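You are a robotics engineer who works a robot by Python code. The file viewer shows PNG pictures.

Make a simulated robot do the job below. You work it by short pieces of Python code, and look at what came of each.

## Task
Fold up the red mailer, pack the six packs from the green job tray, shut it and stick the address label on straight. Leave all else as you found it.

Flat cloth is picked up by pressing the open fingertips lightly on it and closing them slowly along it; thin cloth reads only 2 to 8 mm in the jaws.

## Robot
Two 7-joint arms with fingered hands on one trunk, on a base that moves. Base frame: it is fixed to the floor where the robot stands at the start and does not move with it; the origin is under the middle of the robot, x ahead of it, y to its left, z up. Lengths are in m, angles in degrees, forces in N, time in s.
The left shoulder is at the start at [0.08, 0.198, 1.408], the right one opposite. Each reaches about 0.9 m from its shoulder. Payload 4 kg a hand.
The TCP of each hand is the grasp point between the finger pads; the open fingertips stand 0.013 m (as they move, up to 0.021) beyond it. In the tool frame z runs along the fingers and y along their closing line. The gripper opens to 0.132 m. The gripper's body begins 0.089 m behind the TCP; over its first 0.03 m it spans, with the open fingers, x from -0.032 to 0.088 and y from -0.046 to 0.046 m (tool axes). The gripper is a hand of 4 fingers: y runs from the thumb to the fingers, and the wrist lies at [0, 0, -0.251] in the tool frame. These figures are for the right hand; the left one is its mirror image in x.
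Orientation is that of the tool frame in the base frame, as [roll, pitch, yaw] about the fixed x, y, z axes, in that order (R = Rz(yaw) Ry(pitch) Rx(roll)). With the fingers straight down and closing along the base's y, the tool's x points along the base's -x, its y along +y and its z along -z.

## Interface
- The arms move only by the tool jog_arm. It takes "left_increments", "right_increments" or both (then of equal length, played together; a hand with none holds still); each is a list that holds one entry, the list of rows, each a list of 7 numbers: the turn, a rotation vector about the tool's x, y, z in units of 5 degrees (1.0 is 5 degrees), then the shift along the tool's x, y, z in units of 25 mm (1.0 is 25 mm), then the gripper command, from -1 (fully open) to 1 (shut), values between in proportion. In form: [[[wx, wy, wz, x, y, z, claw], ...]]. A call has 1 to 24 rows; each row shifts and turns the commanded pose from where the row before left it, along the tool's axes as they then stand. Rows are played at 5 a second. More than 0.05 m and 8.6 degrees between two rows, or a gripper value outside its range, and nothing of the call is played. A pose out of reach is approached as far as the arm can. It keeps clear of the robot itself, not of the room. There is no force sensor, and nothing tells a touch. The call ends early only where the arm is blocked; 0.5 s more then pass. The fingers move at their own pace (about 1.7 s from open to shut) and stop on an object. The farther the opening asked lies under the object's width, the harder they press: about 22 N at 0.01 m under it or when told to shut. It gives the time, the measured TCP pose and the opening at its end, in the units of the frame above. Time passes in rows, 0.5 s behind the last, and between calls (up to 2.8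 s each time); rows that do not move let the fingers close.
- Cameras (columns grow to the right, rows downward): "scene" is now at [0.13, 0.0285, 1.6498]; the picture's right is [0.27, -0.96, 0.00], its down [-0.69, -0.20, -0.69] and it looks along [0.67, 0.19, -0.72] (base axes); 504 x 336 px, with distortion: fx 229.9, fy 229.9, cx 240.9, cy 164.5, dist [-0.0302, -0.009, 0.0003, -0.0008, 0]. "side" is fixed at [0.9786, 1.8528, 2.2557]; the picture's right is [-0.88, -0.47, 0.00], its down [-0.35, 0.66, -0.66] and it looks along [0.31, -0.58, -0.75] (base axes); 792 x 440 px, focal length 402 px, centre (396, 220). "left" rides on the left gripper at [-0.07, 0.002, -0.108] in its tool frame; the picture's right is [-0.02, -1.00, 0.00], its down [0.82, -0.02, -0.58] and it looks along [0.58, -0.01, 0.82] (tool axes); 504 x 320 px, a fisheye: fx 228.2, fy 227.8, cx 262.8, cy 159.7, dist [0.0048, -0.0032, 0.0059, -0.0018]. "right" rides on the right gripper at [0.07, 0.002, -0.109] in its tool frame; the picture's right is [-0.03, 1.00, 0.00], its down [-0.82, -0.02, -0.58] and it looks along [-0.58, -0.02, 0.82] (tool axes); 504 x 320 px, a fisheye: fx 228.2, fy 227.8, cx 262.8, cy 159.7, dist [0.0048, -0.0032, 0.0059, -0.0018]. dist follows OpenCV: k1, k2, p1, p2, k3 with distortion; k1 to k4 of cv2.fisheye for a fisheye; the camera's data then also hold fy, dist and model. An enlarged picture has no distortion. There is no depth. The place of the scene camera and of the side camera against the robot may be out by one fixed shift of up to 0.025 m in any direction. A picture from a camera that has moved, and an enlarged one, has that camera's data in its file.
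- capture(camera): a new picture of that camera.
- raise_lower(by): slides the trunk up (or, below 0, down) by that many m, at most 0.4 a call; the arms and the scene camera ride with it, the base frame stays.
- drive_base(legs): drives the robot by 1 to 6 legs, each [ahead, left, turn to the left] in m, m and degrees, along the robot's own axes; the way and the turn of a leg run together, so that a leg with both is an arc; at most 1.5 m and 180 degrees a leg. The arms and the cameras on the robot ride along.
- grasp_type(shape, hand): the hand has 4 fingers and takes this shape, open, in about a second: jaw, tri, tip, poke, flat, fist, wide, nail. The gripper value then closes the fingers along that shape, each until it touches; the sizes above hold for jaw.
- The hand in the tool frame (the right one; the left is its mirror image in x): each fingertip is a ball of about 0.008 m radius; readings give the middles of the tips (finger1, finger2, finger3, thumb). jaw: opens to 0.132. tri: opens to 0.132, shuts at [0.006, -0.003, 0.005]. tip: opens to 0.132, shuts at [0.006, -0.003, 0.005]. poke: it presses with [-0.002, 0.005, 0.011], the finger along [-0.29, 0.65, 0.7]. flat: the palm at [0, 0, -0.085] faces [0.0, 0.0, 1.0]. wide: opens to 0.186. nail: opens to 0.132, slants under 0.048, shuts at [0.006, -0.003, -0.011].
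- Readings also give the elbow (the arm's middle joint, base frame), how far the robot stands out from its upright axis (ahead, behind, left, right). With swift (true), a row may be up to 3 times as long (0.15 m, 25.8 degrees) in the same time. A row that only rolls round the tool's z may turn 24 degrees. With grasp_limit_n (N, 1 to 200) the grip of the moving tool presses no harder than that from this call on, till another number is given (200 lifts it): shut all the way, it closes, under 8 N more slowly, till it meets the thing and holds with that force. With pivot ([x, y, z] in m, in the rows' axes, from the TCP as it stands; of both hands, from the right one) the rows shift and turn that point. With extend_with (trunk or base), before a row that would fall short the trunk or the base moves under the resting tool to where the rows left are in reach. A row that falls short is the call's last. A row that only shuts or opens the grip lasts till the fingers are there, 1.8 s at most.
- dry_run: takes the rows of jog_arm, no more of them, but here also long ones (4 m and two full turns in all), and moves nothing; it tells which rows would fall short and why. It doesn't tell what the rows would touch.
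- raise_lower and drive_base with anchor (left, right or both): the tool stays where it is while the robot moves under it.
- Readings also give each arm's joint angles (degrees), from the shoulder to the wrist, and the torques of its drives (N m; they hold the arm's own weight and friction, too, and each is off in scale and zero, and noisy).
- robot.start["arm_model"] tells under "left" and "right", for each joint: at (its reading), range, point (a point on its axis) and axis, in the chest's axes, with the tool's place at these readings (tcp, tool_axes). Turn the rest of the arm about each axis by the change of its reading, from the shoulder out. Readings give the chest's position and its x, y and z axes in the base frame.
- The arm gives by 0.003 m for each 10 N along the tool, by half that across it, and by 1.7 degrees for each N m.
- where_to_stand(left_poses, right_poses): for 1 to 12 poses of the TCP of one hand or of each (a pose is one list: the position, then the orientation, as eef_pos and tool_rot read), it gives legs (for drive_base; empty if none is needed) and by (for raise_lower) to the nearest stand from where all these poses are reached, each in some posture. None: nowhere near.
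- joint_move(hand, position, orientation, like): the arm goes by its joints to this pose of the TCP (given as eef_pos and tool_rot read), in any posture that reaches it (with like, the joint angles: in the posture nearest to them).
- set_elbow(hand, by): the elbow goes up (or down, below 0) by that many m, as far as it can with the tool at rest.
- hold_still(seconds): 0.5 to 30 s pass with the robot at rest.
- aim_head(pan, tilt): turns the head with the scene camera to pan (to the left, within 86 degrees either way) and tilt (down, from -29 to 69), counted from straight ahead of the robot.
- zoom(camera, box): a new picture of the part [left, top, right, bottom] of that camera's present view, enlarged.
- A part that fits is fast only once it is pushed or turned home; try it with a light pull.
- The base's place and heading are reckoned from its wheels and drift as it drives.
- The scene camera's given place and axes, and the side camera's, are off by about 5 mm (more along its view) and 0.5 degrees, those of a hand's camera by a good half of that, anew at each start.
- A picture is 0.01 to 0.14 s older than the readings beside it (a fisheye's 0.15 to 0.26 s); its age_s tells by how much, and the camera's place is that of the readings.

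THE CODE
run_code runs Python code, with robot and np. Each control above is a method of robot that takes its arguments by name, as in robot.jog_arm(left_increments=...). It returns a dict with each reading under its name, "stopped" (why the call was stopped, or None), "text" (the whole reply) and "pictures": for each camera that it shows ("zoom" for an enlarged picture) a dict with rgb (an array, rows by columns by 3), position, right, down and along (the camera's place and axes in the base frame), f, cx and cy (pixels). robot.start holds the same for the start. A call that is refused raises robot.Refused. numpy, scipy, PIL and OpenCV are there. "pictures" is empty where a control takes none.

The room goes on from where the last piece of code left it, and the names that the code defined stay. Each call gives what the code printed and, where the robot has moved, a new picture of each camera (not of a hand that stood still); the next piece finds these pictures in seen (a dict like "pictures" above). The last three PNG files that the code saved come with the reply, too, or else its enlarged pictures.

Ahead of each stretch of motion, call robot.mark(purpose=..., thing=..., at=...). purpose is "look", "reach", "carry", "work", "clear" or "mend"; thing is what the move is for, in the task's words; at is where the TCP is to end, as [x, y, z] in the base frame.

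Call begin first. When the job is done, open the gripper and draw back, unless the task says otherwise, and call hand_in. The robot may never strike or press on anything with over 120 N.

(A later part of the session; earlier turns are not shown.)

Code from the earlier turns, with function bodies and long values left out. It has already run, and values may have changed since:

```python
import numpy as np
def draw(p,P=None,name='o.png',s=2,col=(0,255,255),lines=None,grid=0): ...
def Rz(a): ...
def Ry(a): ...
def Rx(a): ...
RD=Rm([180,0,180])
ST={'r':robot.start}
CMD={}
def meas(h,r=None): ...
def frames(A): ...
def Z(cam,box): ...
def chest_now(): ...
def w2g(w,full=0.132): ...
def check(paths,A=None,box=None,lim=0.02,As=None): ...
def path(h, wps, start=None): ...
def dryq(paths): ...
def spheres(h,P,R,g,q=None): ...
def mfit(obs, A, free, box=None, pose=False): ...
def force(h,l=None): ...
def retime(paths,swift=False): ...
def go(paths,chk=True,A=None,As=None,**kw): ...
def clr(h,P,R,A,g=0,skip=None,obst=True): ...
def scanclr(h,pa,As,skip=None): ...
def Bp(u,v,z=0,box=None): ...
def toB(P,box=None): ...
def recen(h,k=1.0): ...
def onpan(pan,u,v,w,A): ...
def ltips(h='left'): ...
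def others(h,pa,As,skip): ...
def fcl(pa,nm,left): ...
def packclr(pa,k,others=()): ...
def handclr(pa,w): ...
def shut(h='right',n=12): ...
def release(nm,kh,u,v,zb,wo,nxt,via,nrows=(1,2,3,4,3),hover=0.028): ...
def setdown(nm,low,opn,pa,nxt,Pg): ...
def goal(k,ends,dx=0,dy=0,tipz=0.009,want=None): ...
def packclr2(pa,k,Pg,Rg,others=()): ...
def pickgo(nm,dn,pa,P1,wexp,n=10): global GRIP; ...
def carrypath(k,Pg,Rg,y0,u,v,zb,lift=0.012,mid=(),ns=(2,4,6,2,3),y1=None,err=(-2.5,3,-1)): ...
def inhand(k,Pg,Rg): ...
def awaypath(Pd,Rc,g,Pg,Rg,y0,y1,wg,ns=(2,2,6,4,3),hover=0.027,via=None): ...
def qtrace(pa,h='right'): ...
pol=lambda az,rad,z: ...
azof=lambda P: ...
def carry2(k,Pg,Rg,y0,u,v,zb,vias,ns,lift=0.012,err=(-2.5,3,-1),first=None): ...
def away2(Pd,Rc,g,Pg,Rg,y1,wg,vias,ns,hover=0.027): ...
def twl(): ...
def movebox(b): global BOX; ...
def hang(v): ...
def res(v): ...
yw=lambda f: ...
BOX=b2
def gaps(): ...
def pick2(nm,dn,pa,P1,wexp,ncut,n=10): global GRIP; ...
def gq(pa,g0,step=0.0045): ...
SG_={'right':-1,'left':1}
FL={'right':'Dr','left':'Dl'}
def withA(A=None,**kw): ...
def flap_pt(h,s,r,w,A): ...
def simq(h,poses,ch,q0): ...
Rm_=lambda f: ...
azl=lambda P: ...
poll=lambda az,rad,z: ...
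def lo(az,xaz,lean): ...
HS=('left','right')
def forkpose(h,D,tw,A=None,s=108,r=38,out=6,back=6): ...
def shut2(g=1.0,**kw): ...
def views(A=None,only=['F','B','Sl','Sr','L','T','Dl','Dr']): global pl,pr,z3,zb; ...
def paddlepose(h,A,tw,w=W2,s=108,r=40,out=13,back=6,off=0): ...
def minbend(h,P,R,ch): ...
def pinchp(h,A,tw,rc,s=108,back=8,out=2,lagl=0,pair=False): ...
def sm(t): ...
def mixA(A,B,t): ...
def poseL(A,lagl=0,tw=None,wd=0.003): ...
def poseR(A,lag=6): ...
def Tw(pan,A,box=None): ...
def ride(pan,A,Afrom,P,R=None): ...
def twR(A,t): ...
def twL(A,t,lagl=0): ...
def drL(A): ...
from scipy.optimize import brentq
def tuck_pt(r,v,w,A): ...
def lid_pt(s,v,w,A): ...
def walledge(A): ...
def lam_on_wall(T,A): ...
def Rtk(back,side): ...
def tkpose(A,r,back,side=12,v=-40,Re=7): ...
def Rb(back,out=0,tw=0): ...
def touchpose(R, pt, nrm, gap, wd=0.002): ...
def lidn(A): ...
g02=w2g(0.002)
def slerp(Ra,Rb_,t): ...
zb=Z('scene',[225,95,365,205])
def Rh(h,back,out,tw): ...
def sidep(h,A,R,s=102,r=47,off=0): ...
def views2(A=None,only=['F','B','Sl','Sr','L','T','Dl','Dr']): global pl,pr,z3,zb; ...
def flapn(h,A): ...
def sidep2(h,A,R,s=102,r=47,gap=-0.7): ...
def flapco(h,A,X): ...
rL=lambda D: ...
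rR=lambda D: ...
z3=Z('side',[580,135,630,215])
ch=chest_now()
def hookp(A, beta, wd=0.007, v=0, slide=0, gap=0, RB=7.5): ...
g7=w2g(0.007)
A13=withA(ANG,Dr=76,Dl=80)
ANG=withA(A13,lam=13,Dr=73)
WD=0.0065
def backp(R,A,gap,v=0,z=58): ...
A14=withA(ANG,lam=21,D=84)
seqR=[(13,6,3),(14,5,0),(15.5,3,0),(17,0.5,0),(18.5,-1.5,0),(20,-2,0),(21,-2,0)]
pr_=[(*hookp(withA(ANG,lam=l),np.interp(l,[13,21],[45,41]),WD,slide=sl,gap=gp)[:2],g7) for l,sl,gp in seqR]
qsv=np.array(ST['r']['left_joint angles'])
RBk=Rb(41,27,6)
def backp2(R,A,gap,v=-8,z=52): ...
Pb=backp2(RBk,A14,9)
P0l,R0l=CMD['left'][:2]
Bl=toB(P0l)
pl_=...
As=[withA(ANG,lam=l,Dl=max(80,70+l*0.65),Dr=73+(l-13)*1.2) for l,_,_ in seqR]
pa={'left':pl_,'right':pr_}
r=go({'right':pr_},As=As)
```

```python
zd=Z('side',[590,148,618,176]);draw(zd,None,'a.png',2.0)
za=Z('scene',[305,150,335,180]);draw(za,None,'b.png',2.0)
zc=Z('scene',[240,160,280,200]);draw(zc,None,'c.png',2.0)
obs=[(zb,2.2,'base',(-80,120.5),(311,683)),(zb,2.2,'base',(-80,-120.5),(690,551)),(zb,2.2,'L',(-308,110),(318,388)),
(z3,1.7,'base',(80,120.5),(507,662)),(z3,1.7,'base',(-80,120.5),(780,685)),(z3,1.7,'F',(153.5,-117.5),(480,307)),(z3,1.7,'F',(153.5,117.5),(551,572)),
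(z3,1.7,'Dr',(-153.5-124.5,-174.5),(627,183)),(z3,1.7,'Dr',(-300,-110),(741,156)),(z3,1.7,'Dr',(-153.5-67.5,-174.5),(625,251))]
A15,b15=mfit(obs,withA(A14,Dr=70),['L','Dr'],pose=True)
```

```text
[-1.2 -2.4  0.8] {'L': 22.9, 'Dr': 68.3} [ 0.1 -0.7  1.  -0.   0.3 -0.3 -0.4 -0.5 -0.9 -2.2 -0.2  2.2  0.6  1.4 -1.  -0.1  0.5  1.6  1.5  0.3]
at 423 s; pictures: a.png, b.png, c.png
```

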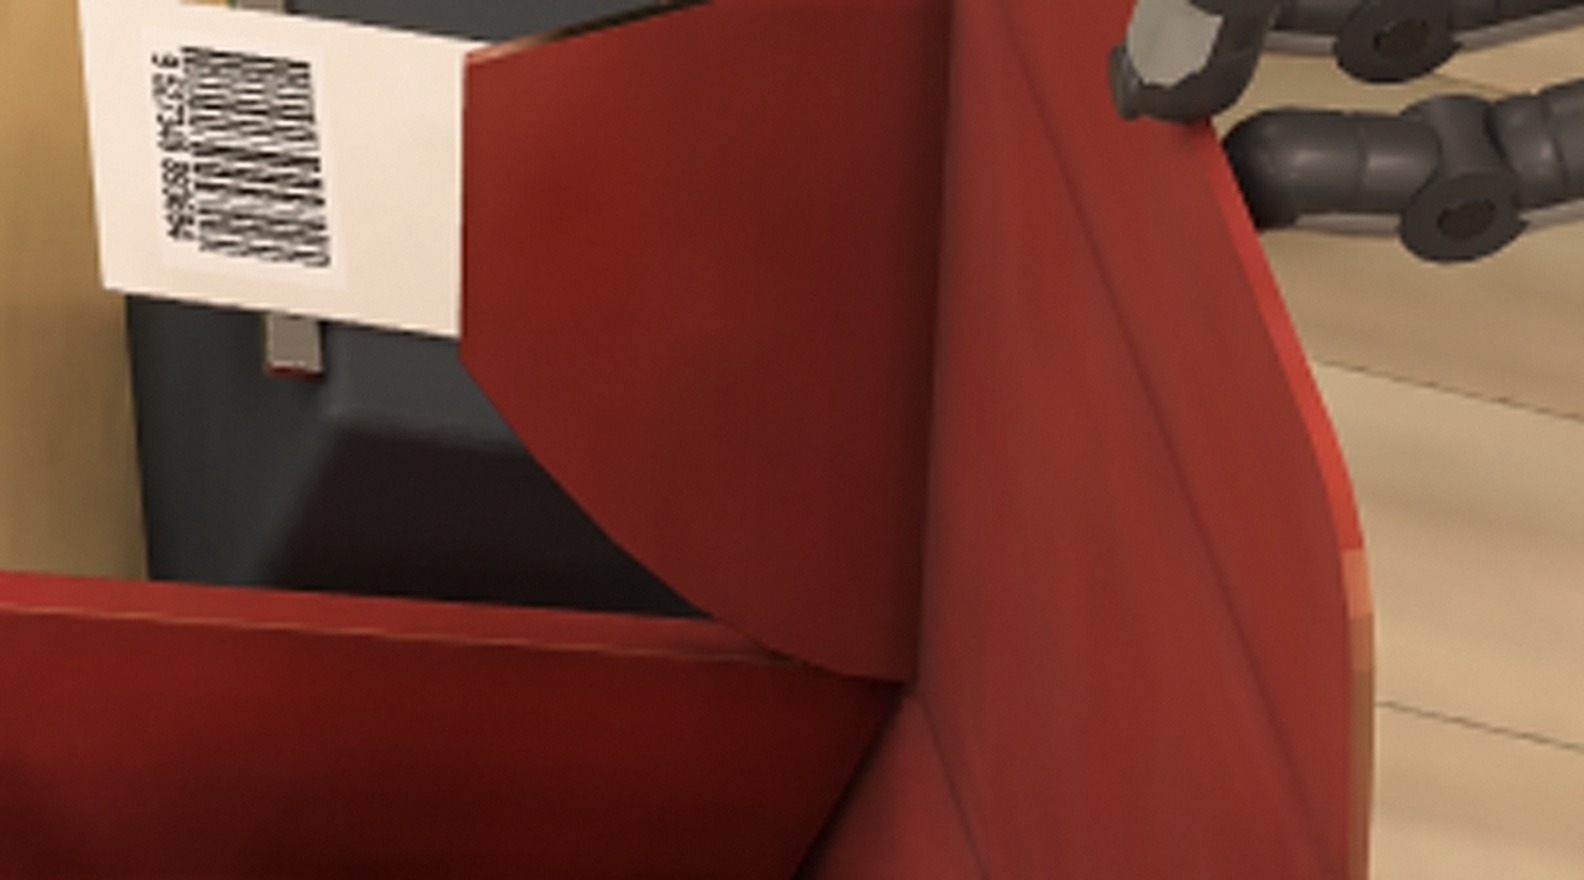

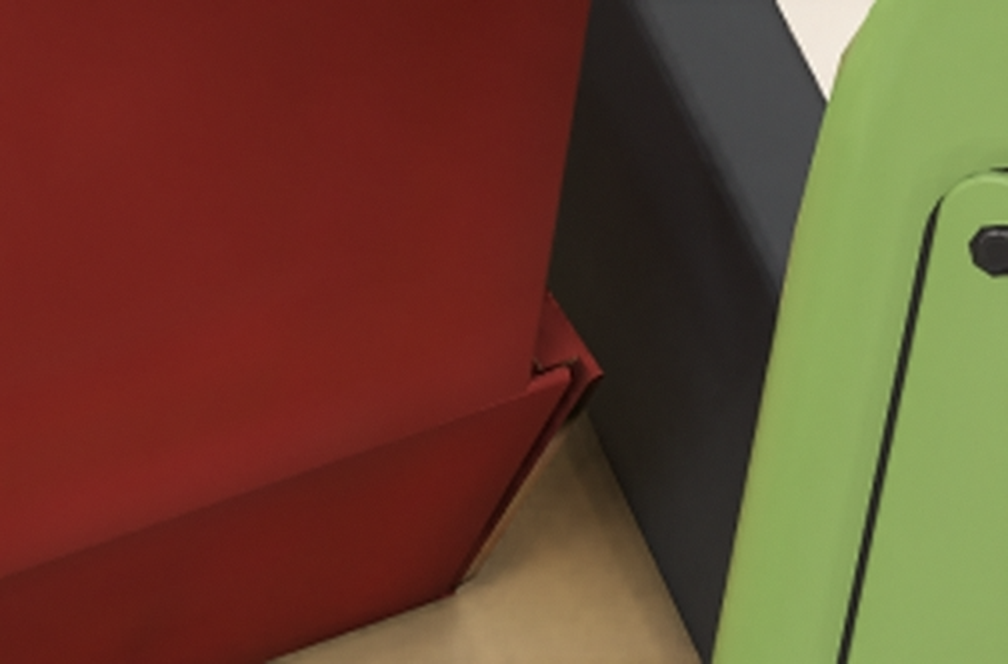

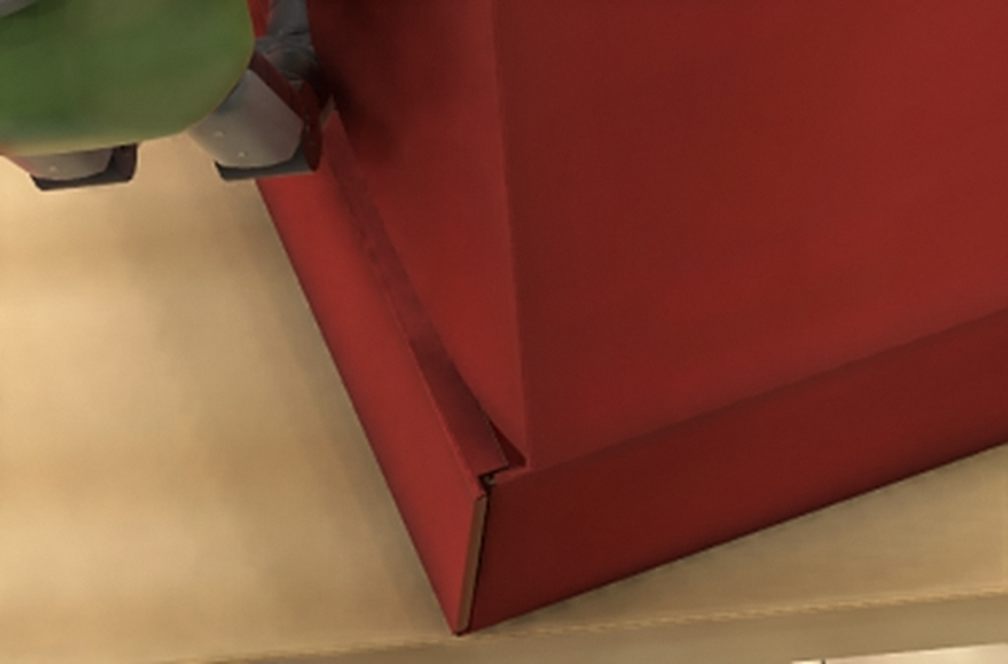

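```python
movebox(b15);ANG=withA(A15,Dl=84)
ch=chest_now()
qs={h:np.array(ST['r'][h+'_joint angles']) for h in HS}
qs['right']=np.array([19.5,17.5,31.3,64.4,140.1,156.5,-103.2])
import itertools
for T in (80,0):
  for h in HS:
    res=[]
    for back,out,tw,s in itertools.product((0,10,20,30),(20,30,40,50),(20,33,45),(85,100)):
        R=Rh(h,back,out,tw);A_=withA(ANG,lam=13,D=124,T=T);P=sidep2(h,A_,R,s=s,r=48,gap=0)
        c=clr(h,P,R,A_,g02,skip=[FL[h]]);cf=c.pop(FL[h]);k=min(c,key=c.get)
        if c[k]<5 or cf<-2:continue
        q,e,a=simq(h,[(P,R)],ch,qs[h])[0]
        if e+a>0:continue
        res.append((round(c[k]),k,round(cf),back,out,tw,s,q))
    res.sort(reverse=True);print(T,h,len(res))
    for x in res[:6]:print('   ',x)
```

```text
80 left 52
    (30, 'L', 5, 0, 50, 45, 85, [-7, 10, 41, 43, 101, -136, -136])
    (26, 'T', 5, 10, 50, 45, 85, [-6, 5, 41, 53, 98, -130, -146])
    (25, 'L', 7, 0, 50, 33, 100, [-6, 0, 46, 55, 97, -128, -129])
    (25, 'L', 7, 0, 50, 33, 85, [-6, 0, 44, 56, 96, -126, -132])
    (24, 'L', 6, 10, 50, 33, 85, [-6, -5, 42, 64, 92, -119, -142])
    (23, 'T', 6, 20, 50, 33, 85, [-5, -8, 40, 72, 88, -111, -154])
80 right 21
    (15, 'T', 5, 10, 40, 33, 85, [15, 70, -12, 19, 145, 145, -128])
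    (14, 'L', 3, 0, 40, 20, 100, [15, 56, 11, 16, 137, 156, -118])
    (14, 'L', 3, 0, 40, 20, 85, [15, 57, 7, 19, 139, 153, -117])
    (13, 'T', 5, 30, 40, 33, 85, [20, 51, 8, 23, 153, 152, -143])
    (13, 'T', 5, 20, 40, 33, 85, [18, 55, 7, 20, 147, 152, -137])
    (13, 'T', 4, 30, 50, 20, 100, [23, 59, -1, 19, 162, 150, -135])
0 left 88
    (31, 'L', 5, 30, 50, 45, 100, [-4, -3, 38, 67, 96, -117, -166])
    (31, 'L', 5, 30, 50, 45, 85, [-4, -3, 36, 67, 95, -115, -169])
    (30, 'L', 5, 20, 50, 45, 100, [-5, 1, 41, 60, 98, -125, -155])
    (30, 'L', 5, 20, 50, 45, 85, [-5, 1, 39, 61, 96, -123, -157])
    (30, 'L', 5, 10, 50, 45, 100, [-6, 5, 43, 52, 100, -132, -144])
    (30, 'L', 5, 10, 50, 45, 85, [-6, 5, 41, 53, 98, -130, -146])
0 right 55
    (24, 'L', 2, 30, 30, 45, 100, [18, 42, 24, 24, 144, 158, -152])
    (24, 'L', 2, 30, 30, 45, 85, [18, 42, 21, 26, 146, 155, -151])
    (24, 'L', 2, 20, 30, 45, 100, [15, 43, 28, 19, 138, 156, -147])
    (24, 'L', 2, 20, 30, 45, 85, [15, 42, 23, 24, 138, 156, -147])
    (24, 'L', 2, 0, 30, 45, 100, [8, 52, 23, 12, 125, 153, -136])
    (24, 'L', 2, 0, 30, 45, 85, [8, 51, 20, 14, 126, 151, -135])
at 423 s; pictures: none, as the robot has not moved
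```

```python
print(ltips('left'),ltips('right'))
recen('left')
Pl_,Rl_=CMD['left'][:2]
Pl2=Pl_+np.array([0,0,-0.0135])
for lam,T in ((22,0),(20,30),(17,60),(15,90)):
    print(lam,T,{k:round(v) for k,v in clr('left',Pl2,Rl_,withA(ANG,lam=lam,T=T,Dl=80),g02).items() if v<30})
recen('right')
# lam, T, slide, beta
seq=[(21.5,0,-1.5,41),(22.3,2,-4,40),(22.3,7,-6.5,37),(21.5,15,-8,31),(20,24,-7,24),(18.5,33,-5,16),(17.5,41,-3.5,9)]
pr_=[(*hookp(withA(ANG,lam=l,T=T),b,WD,slide=sl)[:2],g7) for l,T,sl,b in seq]
for x in [CMD['right']]+pr_:
    B_=toB(x[0]+x[1]@np.array([0,-0.01125,0.005]))-lid_pt(0,0,0,ANG);print(np.round(toB(x[0]),1),round(np.hypot(B_[0],B_[2]),1),round(np.degrees(np.arctan2(B_[0],B_[2])),1))
check({'right':pr_},As=[withA(ANG,lam=l,T=T) for l,T,_,_ in seq])
```

```text
[[ 37.9 149.1  80.6]
 [ 23.1 117.4  92.7]
 [ 32.2 115.3  95.8]
 [ 45.4 146.6  86. ]] [[-17.6 -17.2 271.6]
 [-16.8  18.8 270.5]
 [  0.1  18.3 286. ]
 [ -1.  -18.6 286.8]]
22 0 {'F': 29, 'L': 25, 'FEl': 5, 'BEl': 26, 'Sl': -4, 'Rl': -5, 'Il': -4, 'Dl': 6}
20 30 {'F': 29, 'L': 28, 'FEl': 5, 'BEl': 26, 'Sl': -4, 'Rl': -5, 'Il': -4, 'Dl': 7}
17 60 {'F': 29, 'FEl': 5, 'BEl': 26, 'Sl': -4, 'Rl': -5, 'Il': -4, 'Dl': 9}
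15 90 {'F': 29, 'T': 27, 'FEl': 5, 'BEl': 26, 'Sl': -4, 'Rl': -5, 'Il': -4, 'Dl': 11}
[-12.3   0.4 283. ] 229.4 20.8
[-10.7  -0.  279.7] 227.0 21.5
[ -7.1   0.  275.7] 224.4 22.7
[ -3.6   0.  271.7] 221.6 24.1
[  0.   -0.  268.3] 219.0 25.5
[  3.4  -0.  266.6] 217.6 26.7
[  7.4  -0.  264.3] 215.9 28.1
[ 11.3   0.  260.6] 213.1 29.6
7 rows; right/tip/T -9@3, left/fing/Dl 4@1 {'right': array([ -8.,  -3.,  75.,  54., 110., 161., -83.])}
at 423 s; pictures: none, as the robot has not moved
```

```python
seq=[(21.2,0,-0.5,41),(21.3,0,-1,41),(21.6,0,-2.5,41),(22,2,-5,40),(21.5,7,-7.5,38),(19.5,15,-8.5,33),(17.2,25,-7,27),(15.5,35,-4.5,20)]
pr_=[(*hookp(withA(ANG,lam=l,T=T),b,WD,slide=sl)[:2],g7) for l,T,sl,b in seq]
pl_=path('left',[(Pl2,Rl_,g02,3)])
robot.mark(purpose='work',thing='tuck flap of the red mailer',at=pr_[-1][0].tolist())
r=go({'left':pl_,'right':pr_},chk=False)
if r:
    A16=withA(ANG,lam=15.5,T=35,Dl=75);views2(A16);print(ltips('right'),np.round(np.array(ST['r']['right_fingertips'])*1000,1).tolist(),ltips('left'),force('left'))
```

```text
left B [ 36.3 134.8  80.4] err [1.8 0.9 0.8] [ 0.1 -0.2 -0.1] w 0.0002 q [-19.6, -14.5, 39.8, 82.7, 37.0, -96.8, -128.8] elb [-259.  426.  245.]
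right B [ -1.4  -0.5 272.4] err [ 0.2 -0.5  4.5] [ 0.  -0.4  0.2] w 0.0077 q [-5.3, -5.5, 58.7, 85.1, 110.2, 165.6, -87.3] elb [-316.   61.  305.]
[[-11.1 -18.8 263.8]
 [-11.   17.5 262.9]
 [ 10.8  17.2 271.6]
 [ 10.5 -18.1 272.2]] [[18.3, 12.2, 4.6], [-18.0, 12.3, 5.6], [-17.6, -11.2, 5.0], [17.7, -11.0, 4.3]] [[ 39.7 150.   67.9]
 [ 24.9 118.3  80. ]
 [ 34.  116.2  83.1]
 [ 47.1 147.5  73.3]] [ 0.7 -0.4  0. ]
at 425 s; pictures: scene, right, left, side, a.png, b.png, c.png
```

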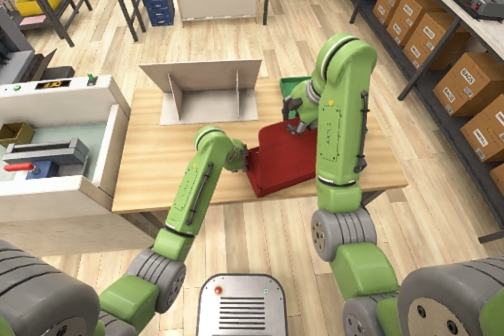

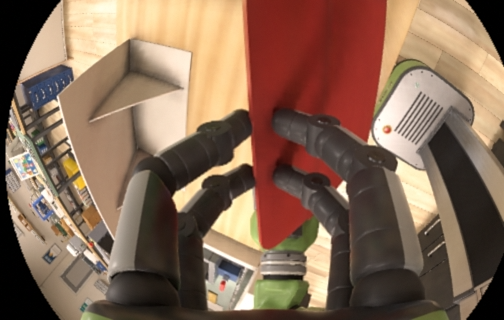

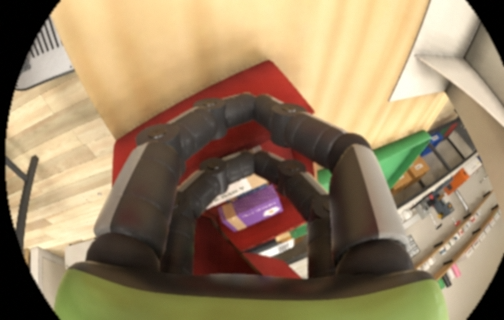

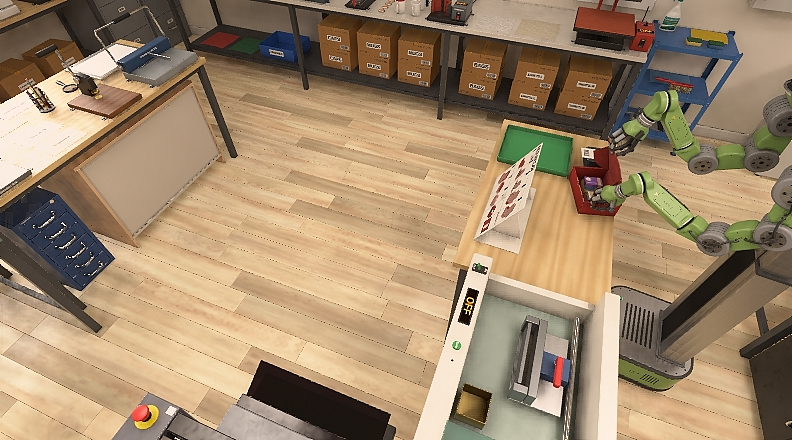

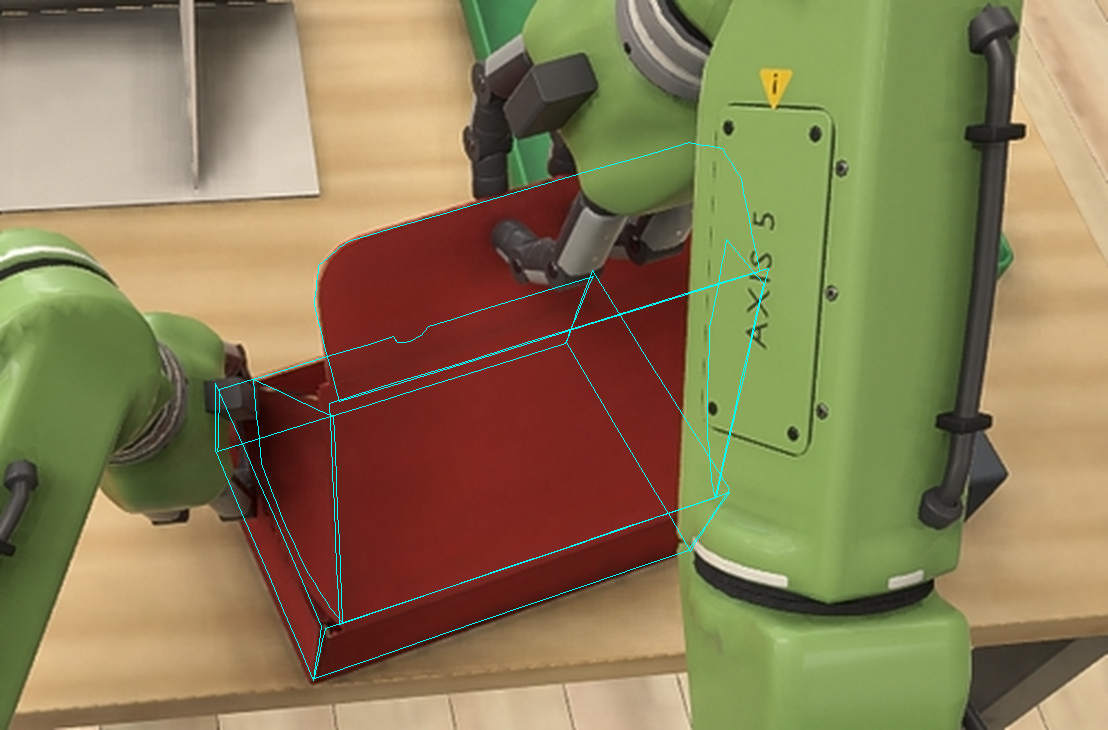

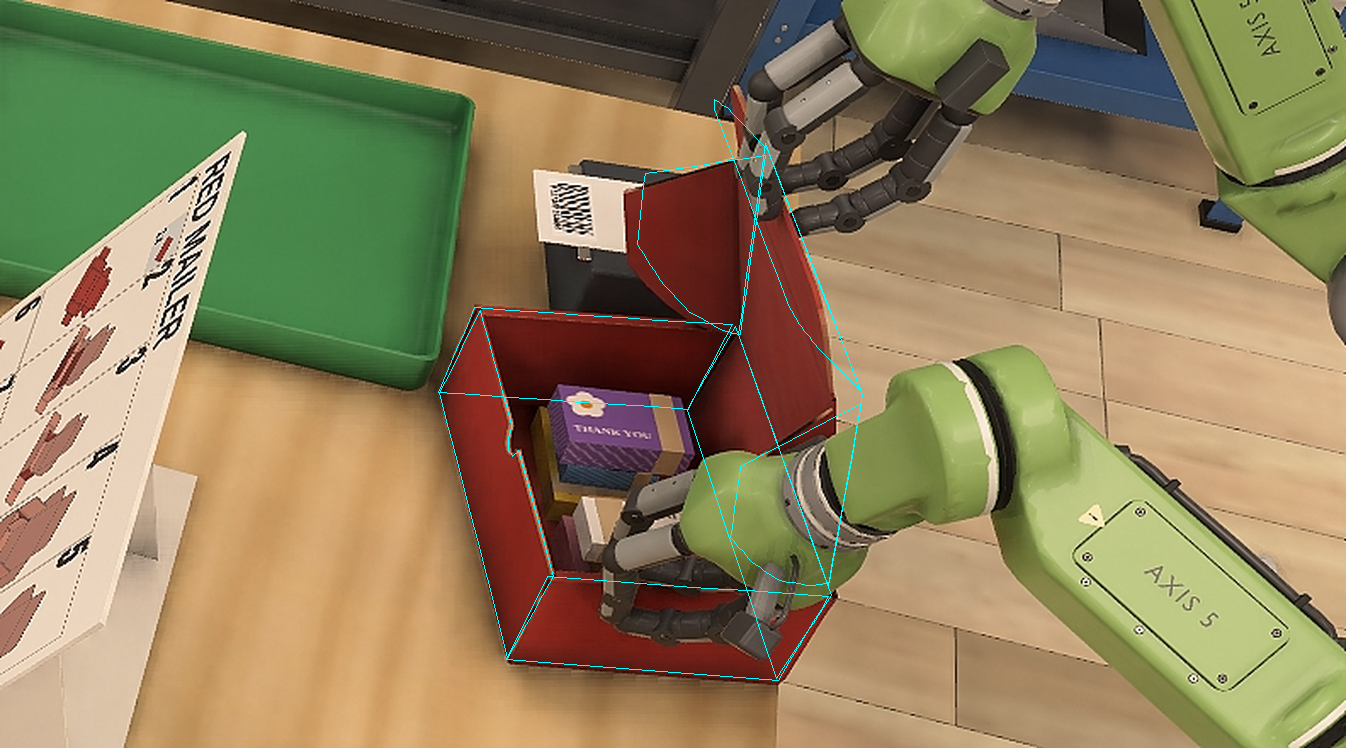

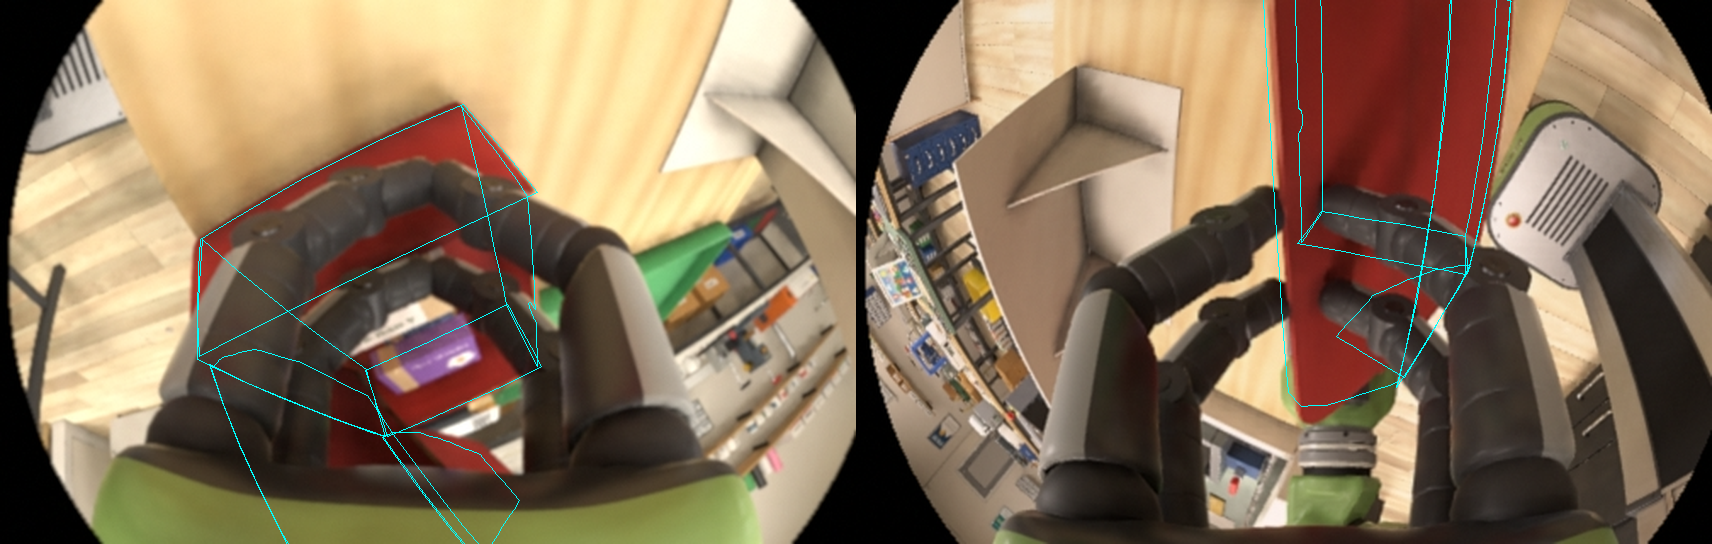

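```python
ANG=withA(ANG,lam=22,T=0,Dl=80,Dr=68)
A17=withA(ANG,lam=12.5,Dl=63,Dr=65)
def Rfl(h,D):
    t=np.clip((D-62)/(122-62),0,1)
    return Rh(h,20,np.interp(t,[0,1],[26,38]) if h=='left' else np.interp(t,[0,1],[22,30]),np.interp(t,[0,1],[-6,38]))
def flp(h,A,gap=-0.7,r0=48):
    D=A[FL[h]];R=Rfl(h,D);return sidep2(h,A,R,s=98,r=r0-2*(D-62)/60,gap=gap),R
qs={h:np.array(ST['r'][h+'_joint angles']) for h in HS};qs['right']=np.array([19.5,17.5,31.3,64.4,140.1,156.5,-103.2])
for h in HS:
    q=qs[h]
    for D in (63,80,100,122):
        A_=withA(A17,D=D);P,R=flp(h,A_,gap=0);s_=simq(h,[(P,R)],ch,q)[0];q=np.array(s_[0],float)
        print(h,D,np.round(toB(P)),s_,{k:round(v) for k,v in clr(h,P,R,A_,g02,skip=[FL[h]]).items() if v<20},round(clr(h,P,R,A_,g02)[FL[h]]))
PLd,RLd=flp('left',A17,gap=10);PRd,RRd=flp('right',A17,gap=10)
P0r,R0r=CMD['right'][:2];Br=toB(P0r);P0l,R0l=CMD['left'][:2];Bl=toB(P0l);g24=w2g(0.024)
pr_=path('right',[(Bp(-8,0,279),R0r,g24,2),(Bp(-28,-4,300),R0r,g24,2),(Bp(-36,-60,318),slerp(R0r,RRd,0.15),g24,2),(Bp(-30,-150,290),slerp(R0r,RRd,0.5),g02,3),(Bp(-20,-182,210),slerp(R0r,RRd,0.85),g02,3),(PRd,RRd,g02,3)])
pr_=[(P,R,g24 if i<7 else g02) for i,(P,R,g) in enumerate(pr_)]
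pl_=path('left',[(P0l,R0l,g02,3),(Bp(*(Bl+[4,8,16])),R0l,g02,2),(Bp(36,172,118),slerp(R0l,RLd,0.25),g02,3),(Bp(5,182,152),slerp(R0l,RLd,0.7),g02,3),(PLd,RLd,g02,4)])
As=[withA(A17,lam=l,Dl=d) for l,d in zip((21.5,20,17,13.5,12.5,12.5,12.5),(80,80,79,78,74,68,63))]
scanclr('right',pr_,As);scanclr('left',pl_,As);pa={'left':pl_,'right':pr_};check(pa,As=As);qtrace(pl_,'left');print(dryq(retime(pa)))
```

```text
left 63 [-25. 159. 156.] ([-25, -32, 50, 100, 35, -104, -101], 0, 0) {'Dl': 3} -2
left 80 [-14. 146. 153.] ([-18, -28, 49, 97, 48, -103, -119], 0, 0) {'Dl': 3} -2
left 100 [ -6. 127. 152.] ([-12, -21, 48, 88, 64, -108, -135], 0, 0) {'Dl': 4} -1
left 122 [ -6. 106. 151.] ([-9, -10, 46, 74, 80, -117, -146], 0, 0) {'Dl': 4} -1
right 63 [ -25. -160.  157.] ([25, 17, 23, 75, 153, 146, -90], 0, 0) {'Dr': 2} -2
right 80 [ -14. -147.  155.] ([23, 23, 23, 64, 150, 152, -106], 0, 0) {'Dr': 3} -2
right 100 [  -7. -128.  153.] ([21, 30, 25, 49, 142, 159, -126], 0, 0) {'Dr': 3} -1
right 122 [  -6. -107.  153.] ([17, 37, 31, 25, 138, 159, -142], 0, 0) {'L': 20, 'Dr': 3} -1
0:T2 1:T3 2:T5 3:T4 4:T9 5:T15 6:T15 7:T9 8:T21 9:T31 10:Dr40 11:Dr30 12:Dr21 13:Dr16 14:Dr8
0:Rl-5 1:Rl-5 2:Rl-5 3:Sl1 4:Dl9 5:Dl12 6:Dl18 7:Dl22 8:Dl19 9:Dl16 10:Dl15 11:Dl16 12:Dl13 13:Dl10 14:Dl8
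15 rows; left/tip/Rl -5@0, left/tip/Sl -4@0, left/tip/Il -4@0, right/tip/T 2@0, left/tip/FEl 5@0, left/fing/Dl 6@0, left/body/Dl 15@2 {'left': array([ -25.,  -34.,   51.,  102.,   36., -105., -101.]), 'right': array([ 26.,  11.,  42.,  57., 158., 140., -90.])}
radius/q2 479/-14 479/-14 479/-14 478/-15 476/-15 471/-17 462/-19 455/-21 446/-23 434/-27 425/-29 418/-31 413/-32 410/-33 410/-34
every row is in reach
at 425 s; pictures: scene, side
```

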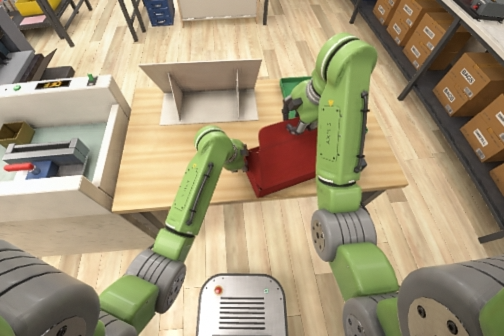

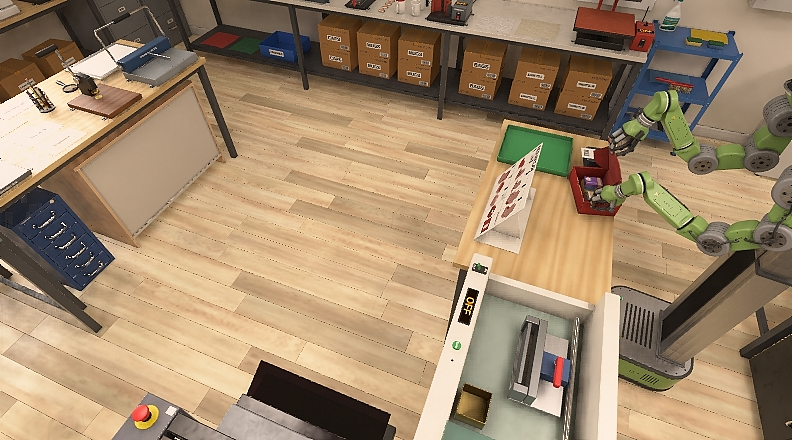

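```python
pr_=path('right',[(Bp(-7,0,282),R0r,g24,2),(Bp(-22,-6,314),R0r,g24,2),(Bp(-30,-62,328),slerp(R0r,RRd,0.15),g24,2),(Bp(-28,-156,298),slerp(R0r,RRd,0.5),g02,3),(Bp(-20,-186,212),slerp(R0r,RRd,0.85),g02,3),(PRd,RRd,g02,3)])
pr_=[(P,R,g24 if i<7 else g02) for i,(P,R,g) in enumerate(pr_)]
scanclr('right',pr_,As);scanclr('right',pr_,[withA(A17,lam=20)]);pa={'left':pl_,'right':pr_}
robot.mark(purpose='mend',thing='dust flaps of the red mailer',at=PRd.tolist())
r=go(pa,As=As)
if r: views2(A17);print(ltips('left'),ltips('right'))
```

```text
0:T2 1:T3 2:T4 3:T8 4:T15 5:T20 6:T19 7:T19 8:T30 9:T37 10:Dr46 11:Dr34 12:Dr25 13:Dr18 14:Dr8
0:T-3 1:T3 2:T15 3:T27 4:T36 5:T40 6:T38 7:T34 8:T37 9:T40 10:L46 11:Dr41 12:Dr32 13:Dr24 14:Dr14
15 rows; left/tip/Rl -5@0, left/tip/Sl -4@0, left/tip/Il -4@0, right/tip/T 2@0, left/tip/FEl 5@0, left/fing/Dl 6@0, left/body/Dl 15@2 {'left': array([ -25.,  -34.,   51.,  102.,   36., -105., -101.]), 'right': array([ 26.,  10.,  44.,  56., 158., 139., -90.])}
left B [-29.2 169.1 154.9] err [ 0.2  0.7 -1.9] [-0.2 -0.  -0.1] w 0.0002 q [-24.7, -32.8, 47.5, 104.5, 35.7, -104.8, -100.8] elb [-318.  475.  250.]
right B [ -26.8 -168.1  156.1] err [ 1.2 -0.7 -1.6] [-0.1 -0.1 -0.3] w 0.0 q [26.4, 8.2, 47.5, 52.9, 159.5, 137.0, -88.7] elb [-322.  -37.  313.]
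[[-30.9 182.6 140.4]
 [-35.  150.  157.4]
 [-25.7 151.2 160. ]
 [-22.9 183.3 145.5]] [[ -28.8 -182.9  144.3]
 [ -30.  -149.8  156.6]
 [ -20.8 -150.3  160.5]
 [ -19.7 -183.   147.7]]
at 430 s; pictures: scene, right, left, side, a.png, b.png, c.png
```

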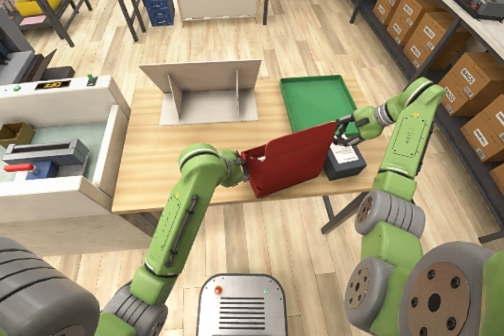

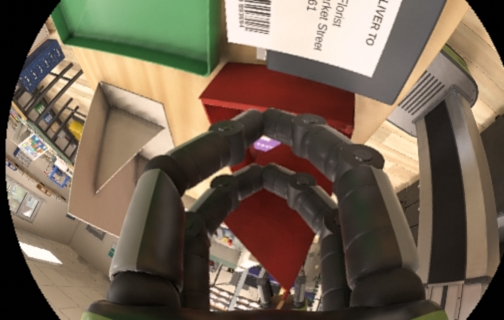

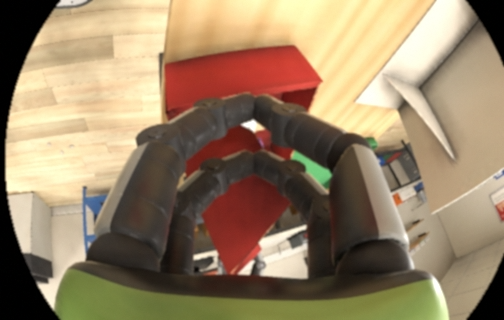

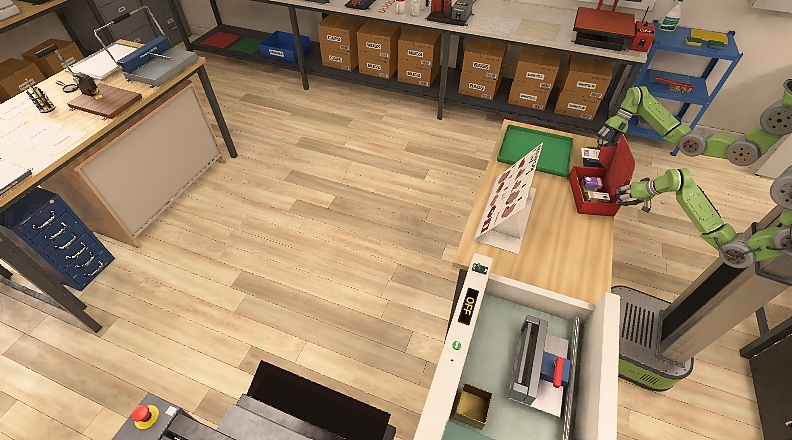

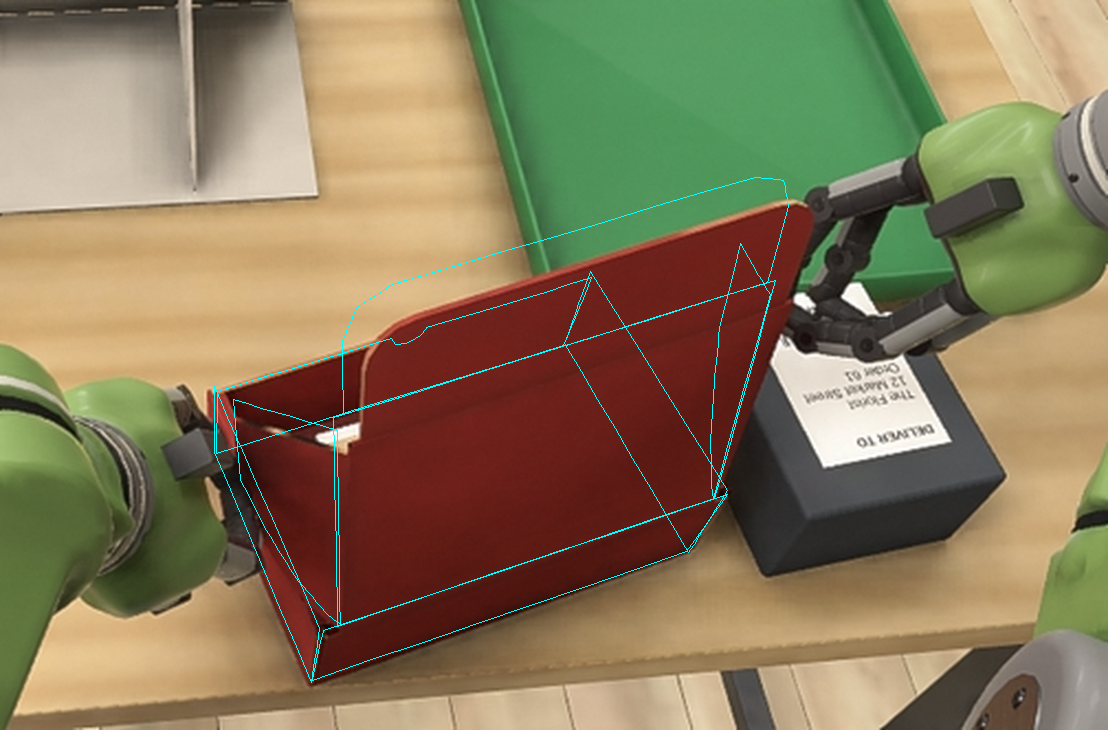

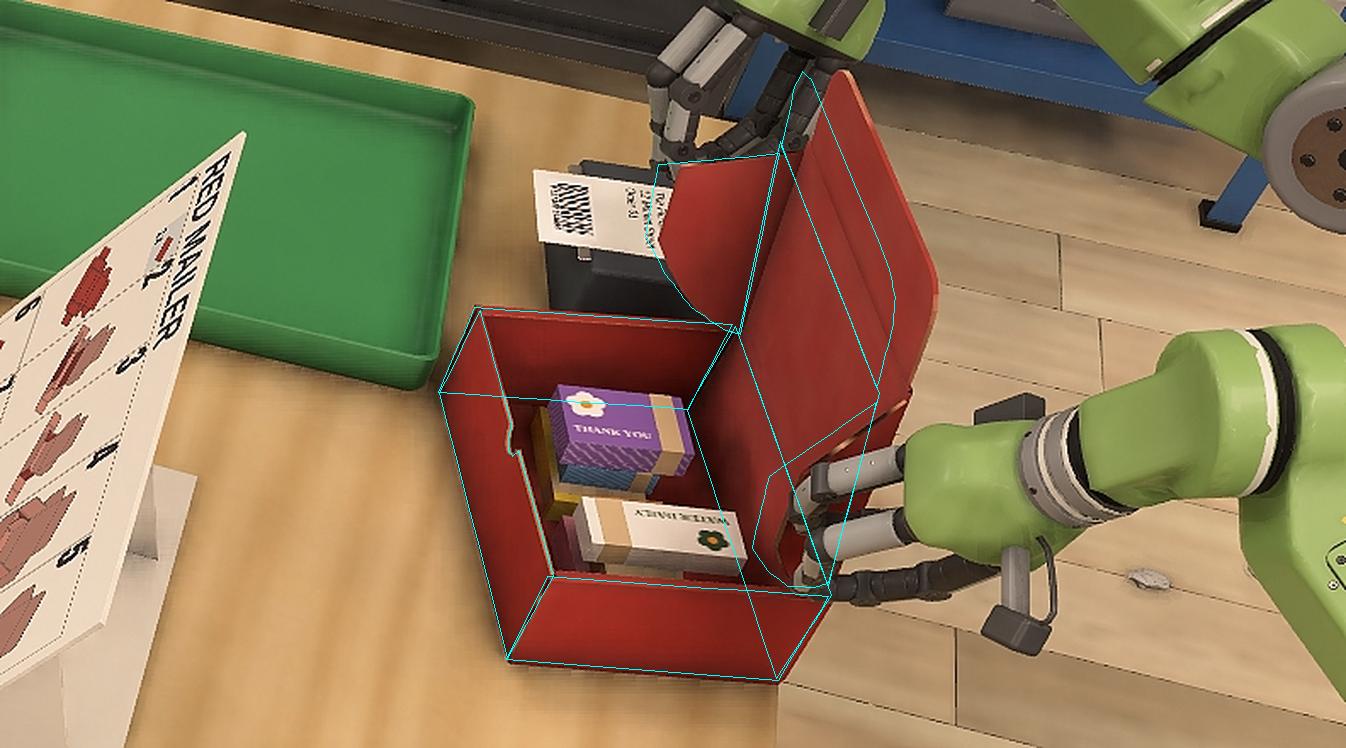

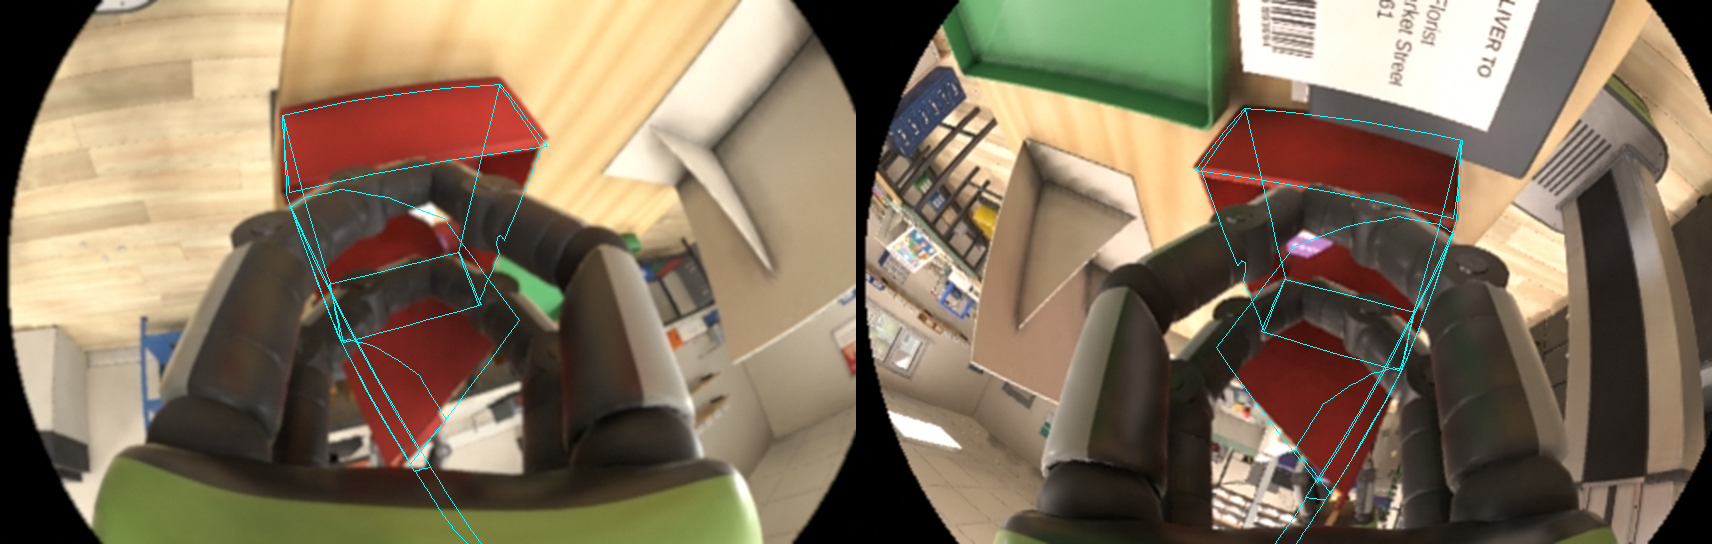

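```python
obs=[(zb,2.2,'base',(-80,120.5),(311,683)),(zb,2.2,'base',(-80,-120.5),(690,551)),(zb,2.2,'L',(-308,110),(349,441)),(zb,2.2,'L',(-308,-110),(793,301)),(zb,2.2,'Dl',(-153.5-124.5,174.5),(239,426)),
(z3,1.7,'base',(80,120.5),(507,662)),(z3,1.7,'base',(-80,120.5),(780,685)),(z3,1.7,'F',(153.5,-117.5),(480,307)),(z3,1.7,'F',(153.5,117.5),(551,572)),
(z3,1.7,'Dr',(-153.5-124.5,-174.5),(682,166)),(z3,1.7,'Dr',(-300,-110),(798,152)),(z3,1.7,'Dr',(-153.5-67.5,-174.5),(657,235)),(z3,1.7,'Dl',(-300,110),(907,400))]
A18,b18=mfit(obs,withA(A17,lam=8),['L','Dr','Dl'],pose=True)
movebox(b18);ANG=A18
for h in HS:
    T=ltips(h);print(h,flapco(h,ANG,T[1]),flapco(h,ANG,T[2]))
recen('left');recen('right')
Ds=[None,68,76,86,96,106,115,122,126,127]
As=[ANG]+[withA(ANG,D=d) for d in Ds[1:]]
pa={h:[(*flp(h,A_,gap=3 if i==0 else -0.7,r0=47),g02) for i,A_ in enumerate(As)] for h in HS}
for h in HS: print(np.round(toB(CMD[h][0])),np.round([toB(x[0]) for x in pa[h]]).tolist());others(h,pa[h],As,[FL[h]])
check(pa,As=As);print(dryq(retime(pa)))
```

```text
[-0.4 -0.3  0.2] {'L': 9.5, 'Dr': 72.9, 'Dl': 57.1} [ 0.2  0.3  0.7  0.5  0.5  0.6  1.   0.1 -2.9 -2.7  0.3 -0.6 -0.3 -2.6 -0.2  2.1  1.3  1.4 -2.6 -1.3  3.8 -0.8 -0.9  0.8 -0.8  0.7]
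left [90.4 53.5 14.6] [94.2 61.6 10.7]
right [90.2 51.6 26.4] [95.2 60.  24.3]
[-28. 170. 155.] [[-39.0, 166.0, 162.0], [-30.0, 155.0, 160.0], [-25.0, 149.0, 159.0], [-20.0, 140.0, 158.0], [-17.0, 131.0, 158.0], [-15.0, 121.0, 157.0], [-15.0, 112.0, 157.0], [-15.0, 106.0, 157.0], [-17.0, 102.0, 157.0], [-17.0, 102.0, 157.0]]
0:L33 1:L27 2:L27 3:L26 4:L25 5:L24 6:L23 7:L22 8:L20 9:L19
[ -27. -168.  156.] [[-28.0, -155.0, 161.0], [-31.0, -155.0, 162.0], [-26.0, -149.0, 161.0], [-21.0, -140.0, 160.0], [-17.0, -131.0, 160.0], [-15.0, -122.0, 159.0], [-15.0, -113.0, 159.0], [-15.0, -107.0, 159.0], [-17.0, -104.0, 159.0], [-17.0, -103.0, 159.0]]
0:L28 1:L26 2:L25 3:L24 4:L23 5:L21 6:L20 7:L20 8:L16 9:L16
10 rows; left/tip/Dl -3@1, right/tip/Dr -3@1, right/fing/Dr 4@1, left/fing/Dl 6@1 {'left': array([ -11.,  -10.,   44.,   79.,   80., -118., -143.]), 'right': array([  17.,   31.,   46.,   14.,  143.,  153., -139.])}
every row is in reach
at 430 s; pictures: scene, side
```

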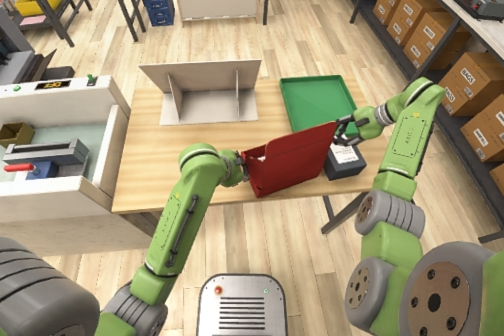

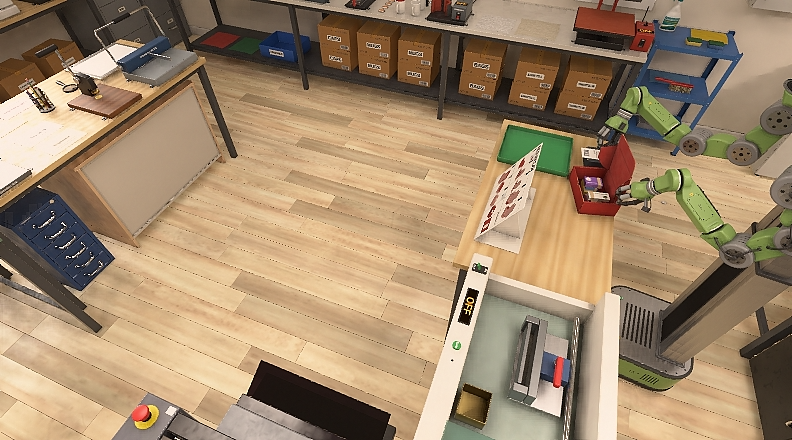

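```python
WC=0.050;gC=w2g(WC)
def tipF(h): return np.array([0.018*SG_[h],-(WC/2+0.008),0.005])
def tipR(h): return np.array([0.018*SG_[h],(WC/2+0.008),0.005])
def Rc(h,beta,out=21,tw=-20): return Rz(BOX['a'])@Ry(-beta)@Rz(-SG_[h]*tw)@Rx(-SG_[h]*out)@Rz(90)@RD
def cupF(h,A,beta,gap=-0.7,r=47,s=108):
    R=Rc(h,beta);return Bp(*flap_pt(h,s,r,-2.5-8-gap,A))-R@tipF(h),R
def lidco(A,X):
    q=np.linalg.inv(frames(A)['L'])@np.r_[X,1];return np.round([-q[0]-153.5,q[1],q[2]],1)
A19=withA(ANG,D=94)
for h in HS:
    for A_,gp in ((ANG,4),(A19,-0.7)):
        P,R=cupF(h,A_,2,gp);print(h,np.round(toB(P)),lidco(A_,toB(P+R@tipF(h))),lidco(A_,toB(P+R@tipR(h))),{k:round(v) for k,v in clr(h,P,R,A_,gC).items() if v<20})
def cupR(h,A,beta,s,vv,gap=-0.7):
    R=Rc(h,beta);return Bp(*lid_pt(s,SG_[h]*vv,-3-8-gap,A))-R@tipR(h),R
qs={h:np.array(ST['r'][h+'_joint angles']) for h in HS}
for h in HS:
    q=qs[h]
    for lam,beta,s in ((7.5,2,97),(20,-6,97),(35,-12,96),(48,-12,94),(62,-10,92)):
        A_=withA(A19,lam=lam);P,R=cupR(h,A_,beta,s,94.5);s_=simq(h,[(P,R)],ch,q)[0];q=np.array(s_[0],float)
        print(h,lam,np.round(toB(P)),flapco(h,A_,toB(P+R@tipF(h))),s_,{k:round(v) for k,v in clr(h,P,R,A_,gC,skip=['L',FL[h]]).items() if v<20})
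```

```text
left [-75. 153. 172.] [108.  146.8  31.1] [ 98.  124.3 -30.1] {'Dl': 4}
left [-59. 122. 170.] [108.  115.5  46.5] [ 98.   92.9 -14.7] {'L': 4, 'T': 17, 'Dl': -1}
right [ -66. -143.  171.] [ 108.  -136.7   40. ] [  98.  -114.1  -21.2] {'L': 11, 'Dr': 4}
right [ -59. -122.  170.] [ 108.  -115.5   46.5] [ 98.  -92.9 -14.7] {'L': 4, 'T': 17, 'Dr': -1}
left 7.5 [-55. 123. 169.] [107.2  51.2  11.7] ([-30, -25, 61, 86, 49, -124, -65], 0, 0) {'L': 7, 'T': 17, 'Dl': 7}
left 20 [-34. 123. 162.] [112.   50.3  11.6] ([-23, -19, 63, 75, 60, -129, -64], 0, 0) {'L': 8, 'Dl': 6}
left 35 [-12. 123. 150.] [120.2  47.2  11.4] ([-19, -12, 61, 65, 66, -130, -65], 0, 0) {'L': 9, 'Dl': 6}
left 48 [  4. 123. 135.] [130.5  40.3  10.9] ([-17, -9, 57, 63, 64, -128, -69], 0, 0) {'L': 10, 'Dl': 7}
left 62 [ 18. 123. 118.] [140.9  28.3  10.1] ([-17, -7, 53, 64, 60, -123, -74], 0, 0) {'L': 11, 'T': 17, 'Dl': 8}
right 7.5 [ -55. -123.  169.] [107.2  51.2  11.7] ([20, 1, 60, 50, 137, 155, -78], 0, 0) {'L': 7, 'T': 17, 'Dr': 7}
right 20 [ -34. -123.  162.] [112.   50.3  11.6] ([16, 12, 56, 38, 131, 156, -76], 0, 0) {'L': 8, 'Dr': 6}
right 35 [ -12. -123.  150.] [120.2  47.2  11.4] ([13, 25, 45, 31, 131, 153, -71], 0, 0) {'L': 9, 'Dr': 6}
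right 48 [   4. -123.  135.] [130.5  40.3  10.9] ([12, 30, 35, 33, 135, 147, -66], 0, 0) {'L': 10, 'Dr': 7}
right 62 [  18. -123.  118.] [140.9  28.3  10.1] ([12, 33, 28, 36, 142, 141, -62], 0, 0) {'L': 11, 'T': 17, 'Dr': 8}
at 430 s; pictures: none, as the robot has not moved
```

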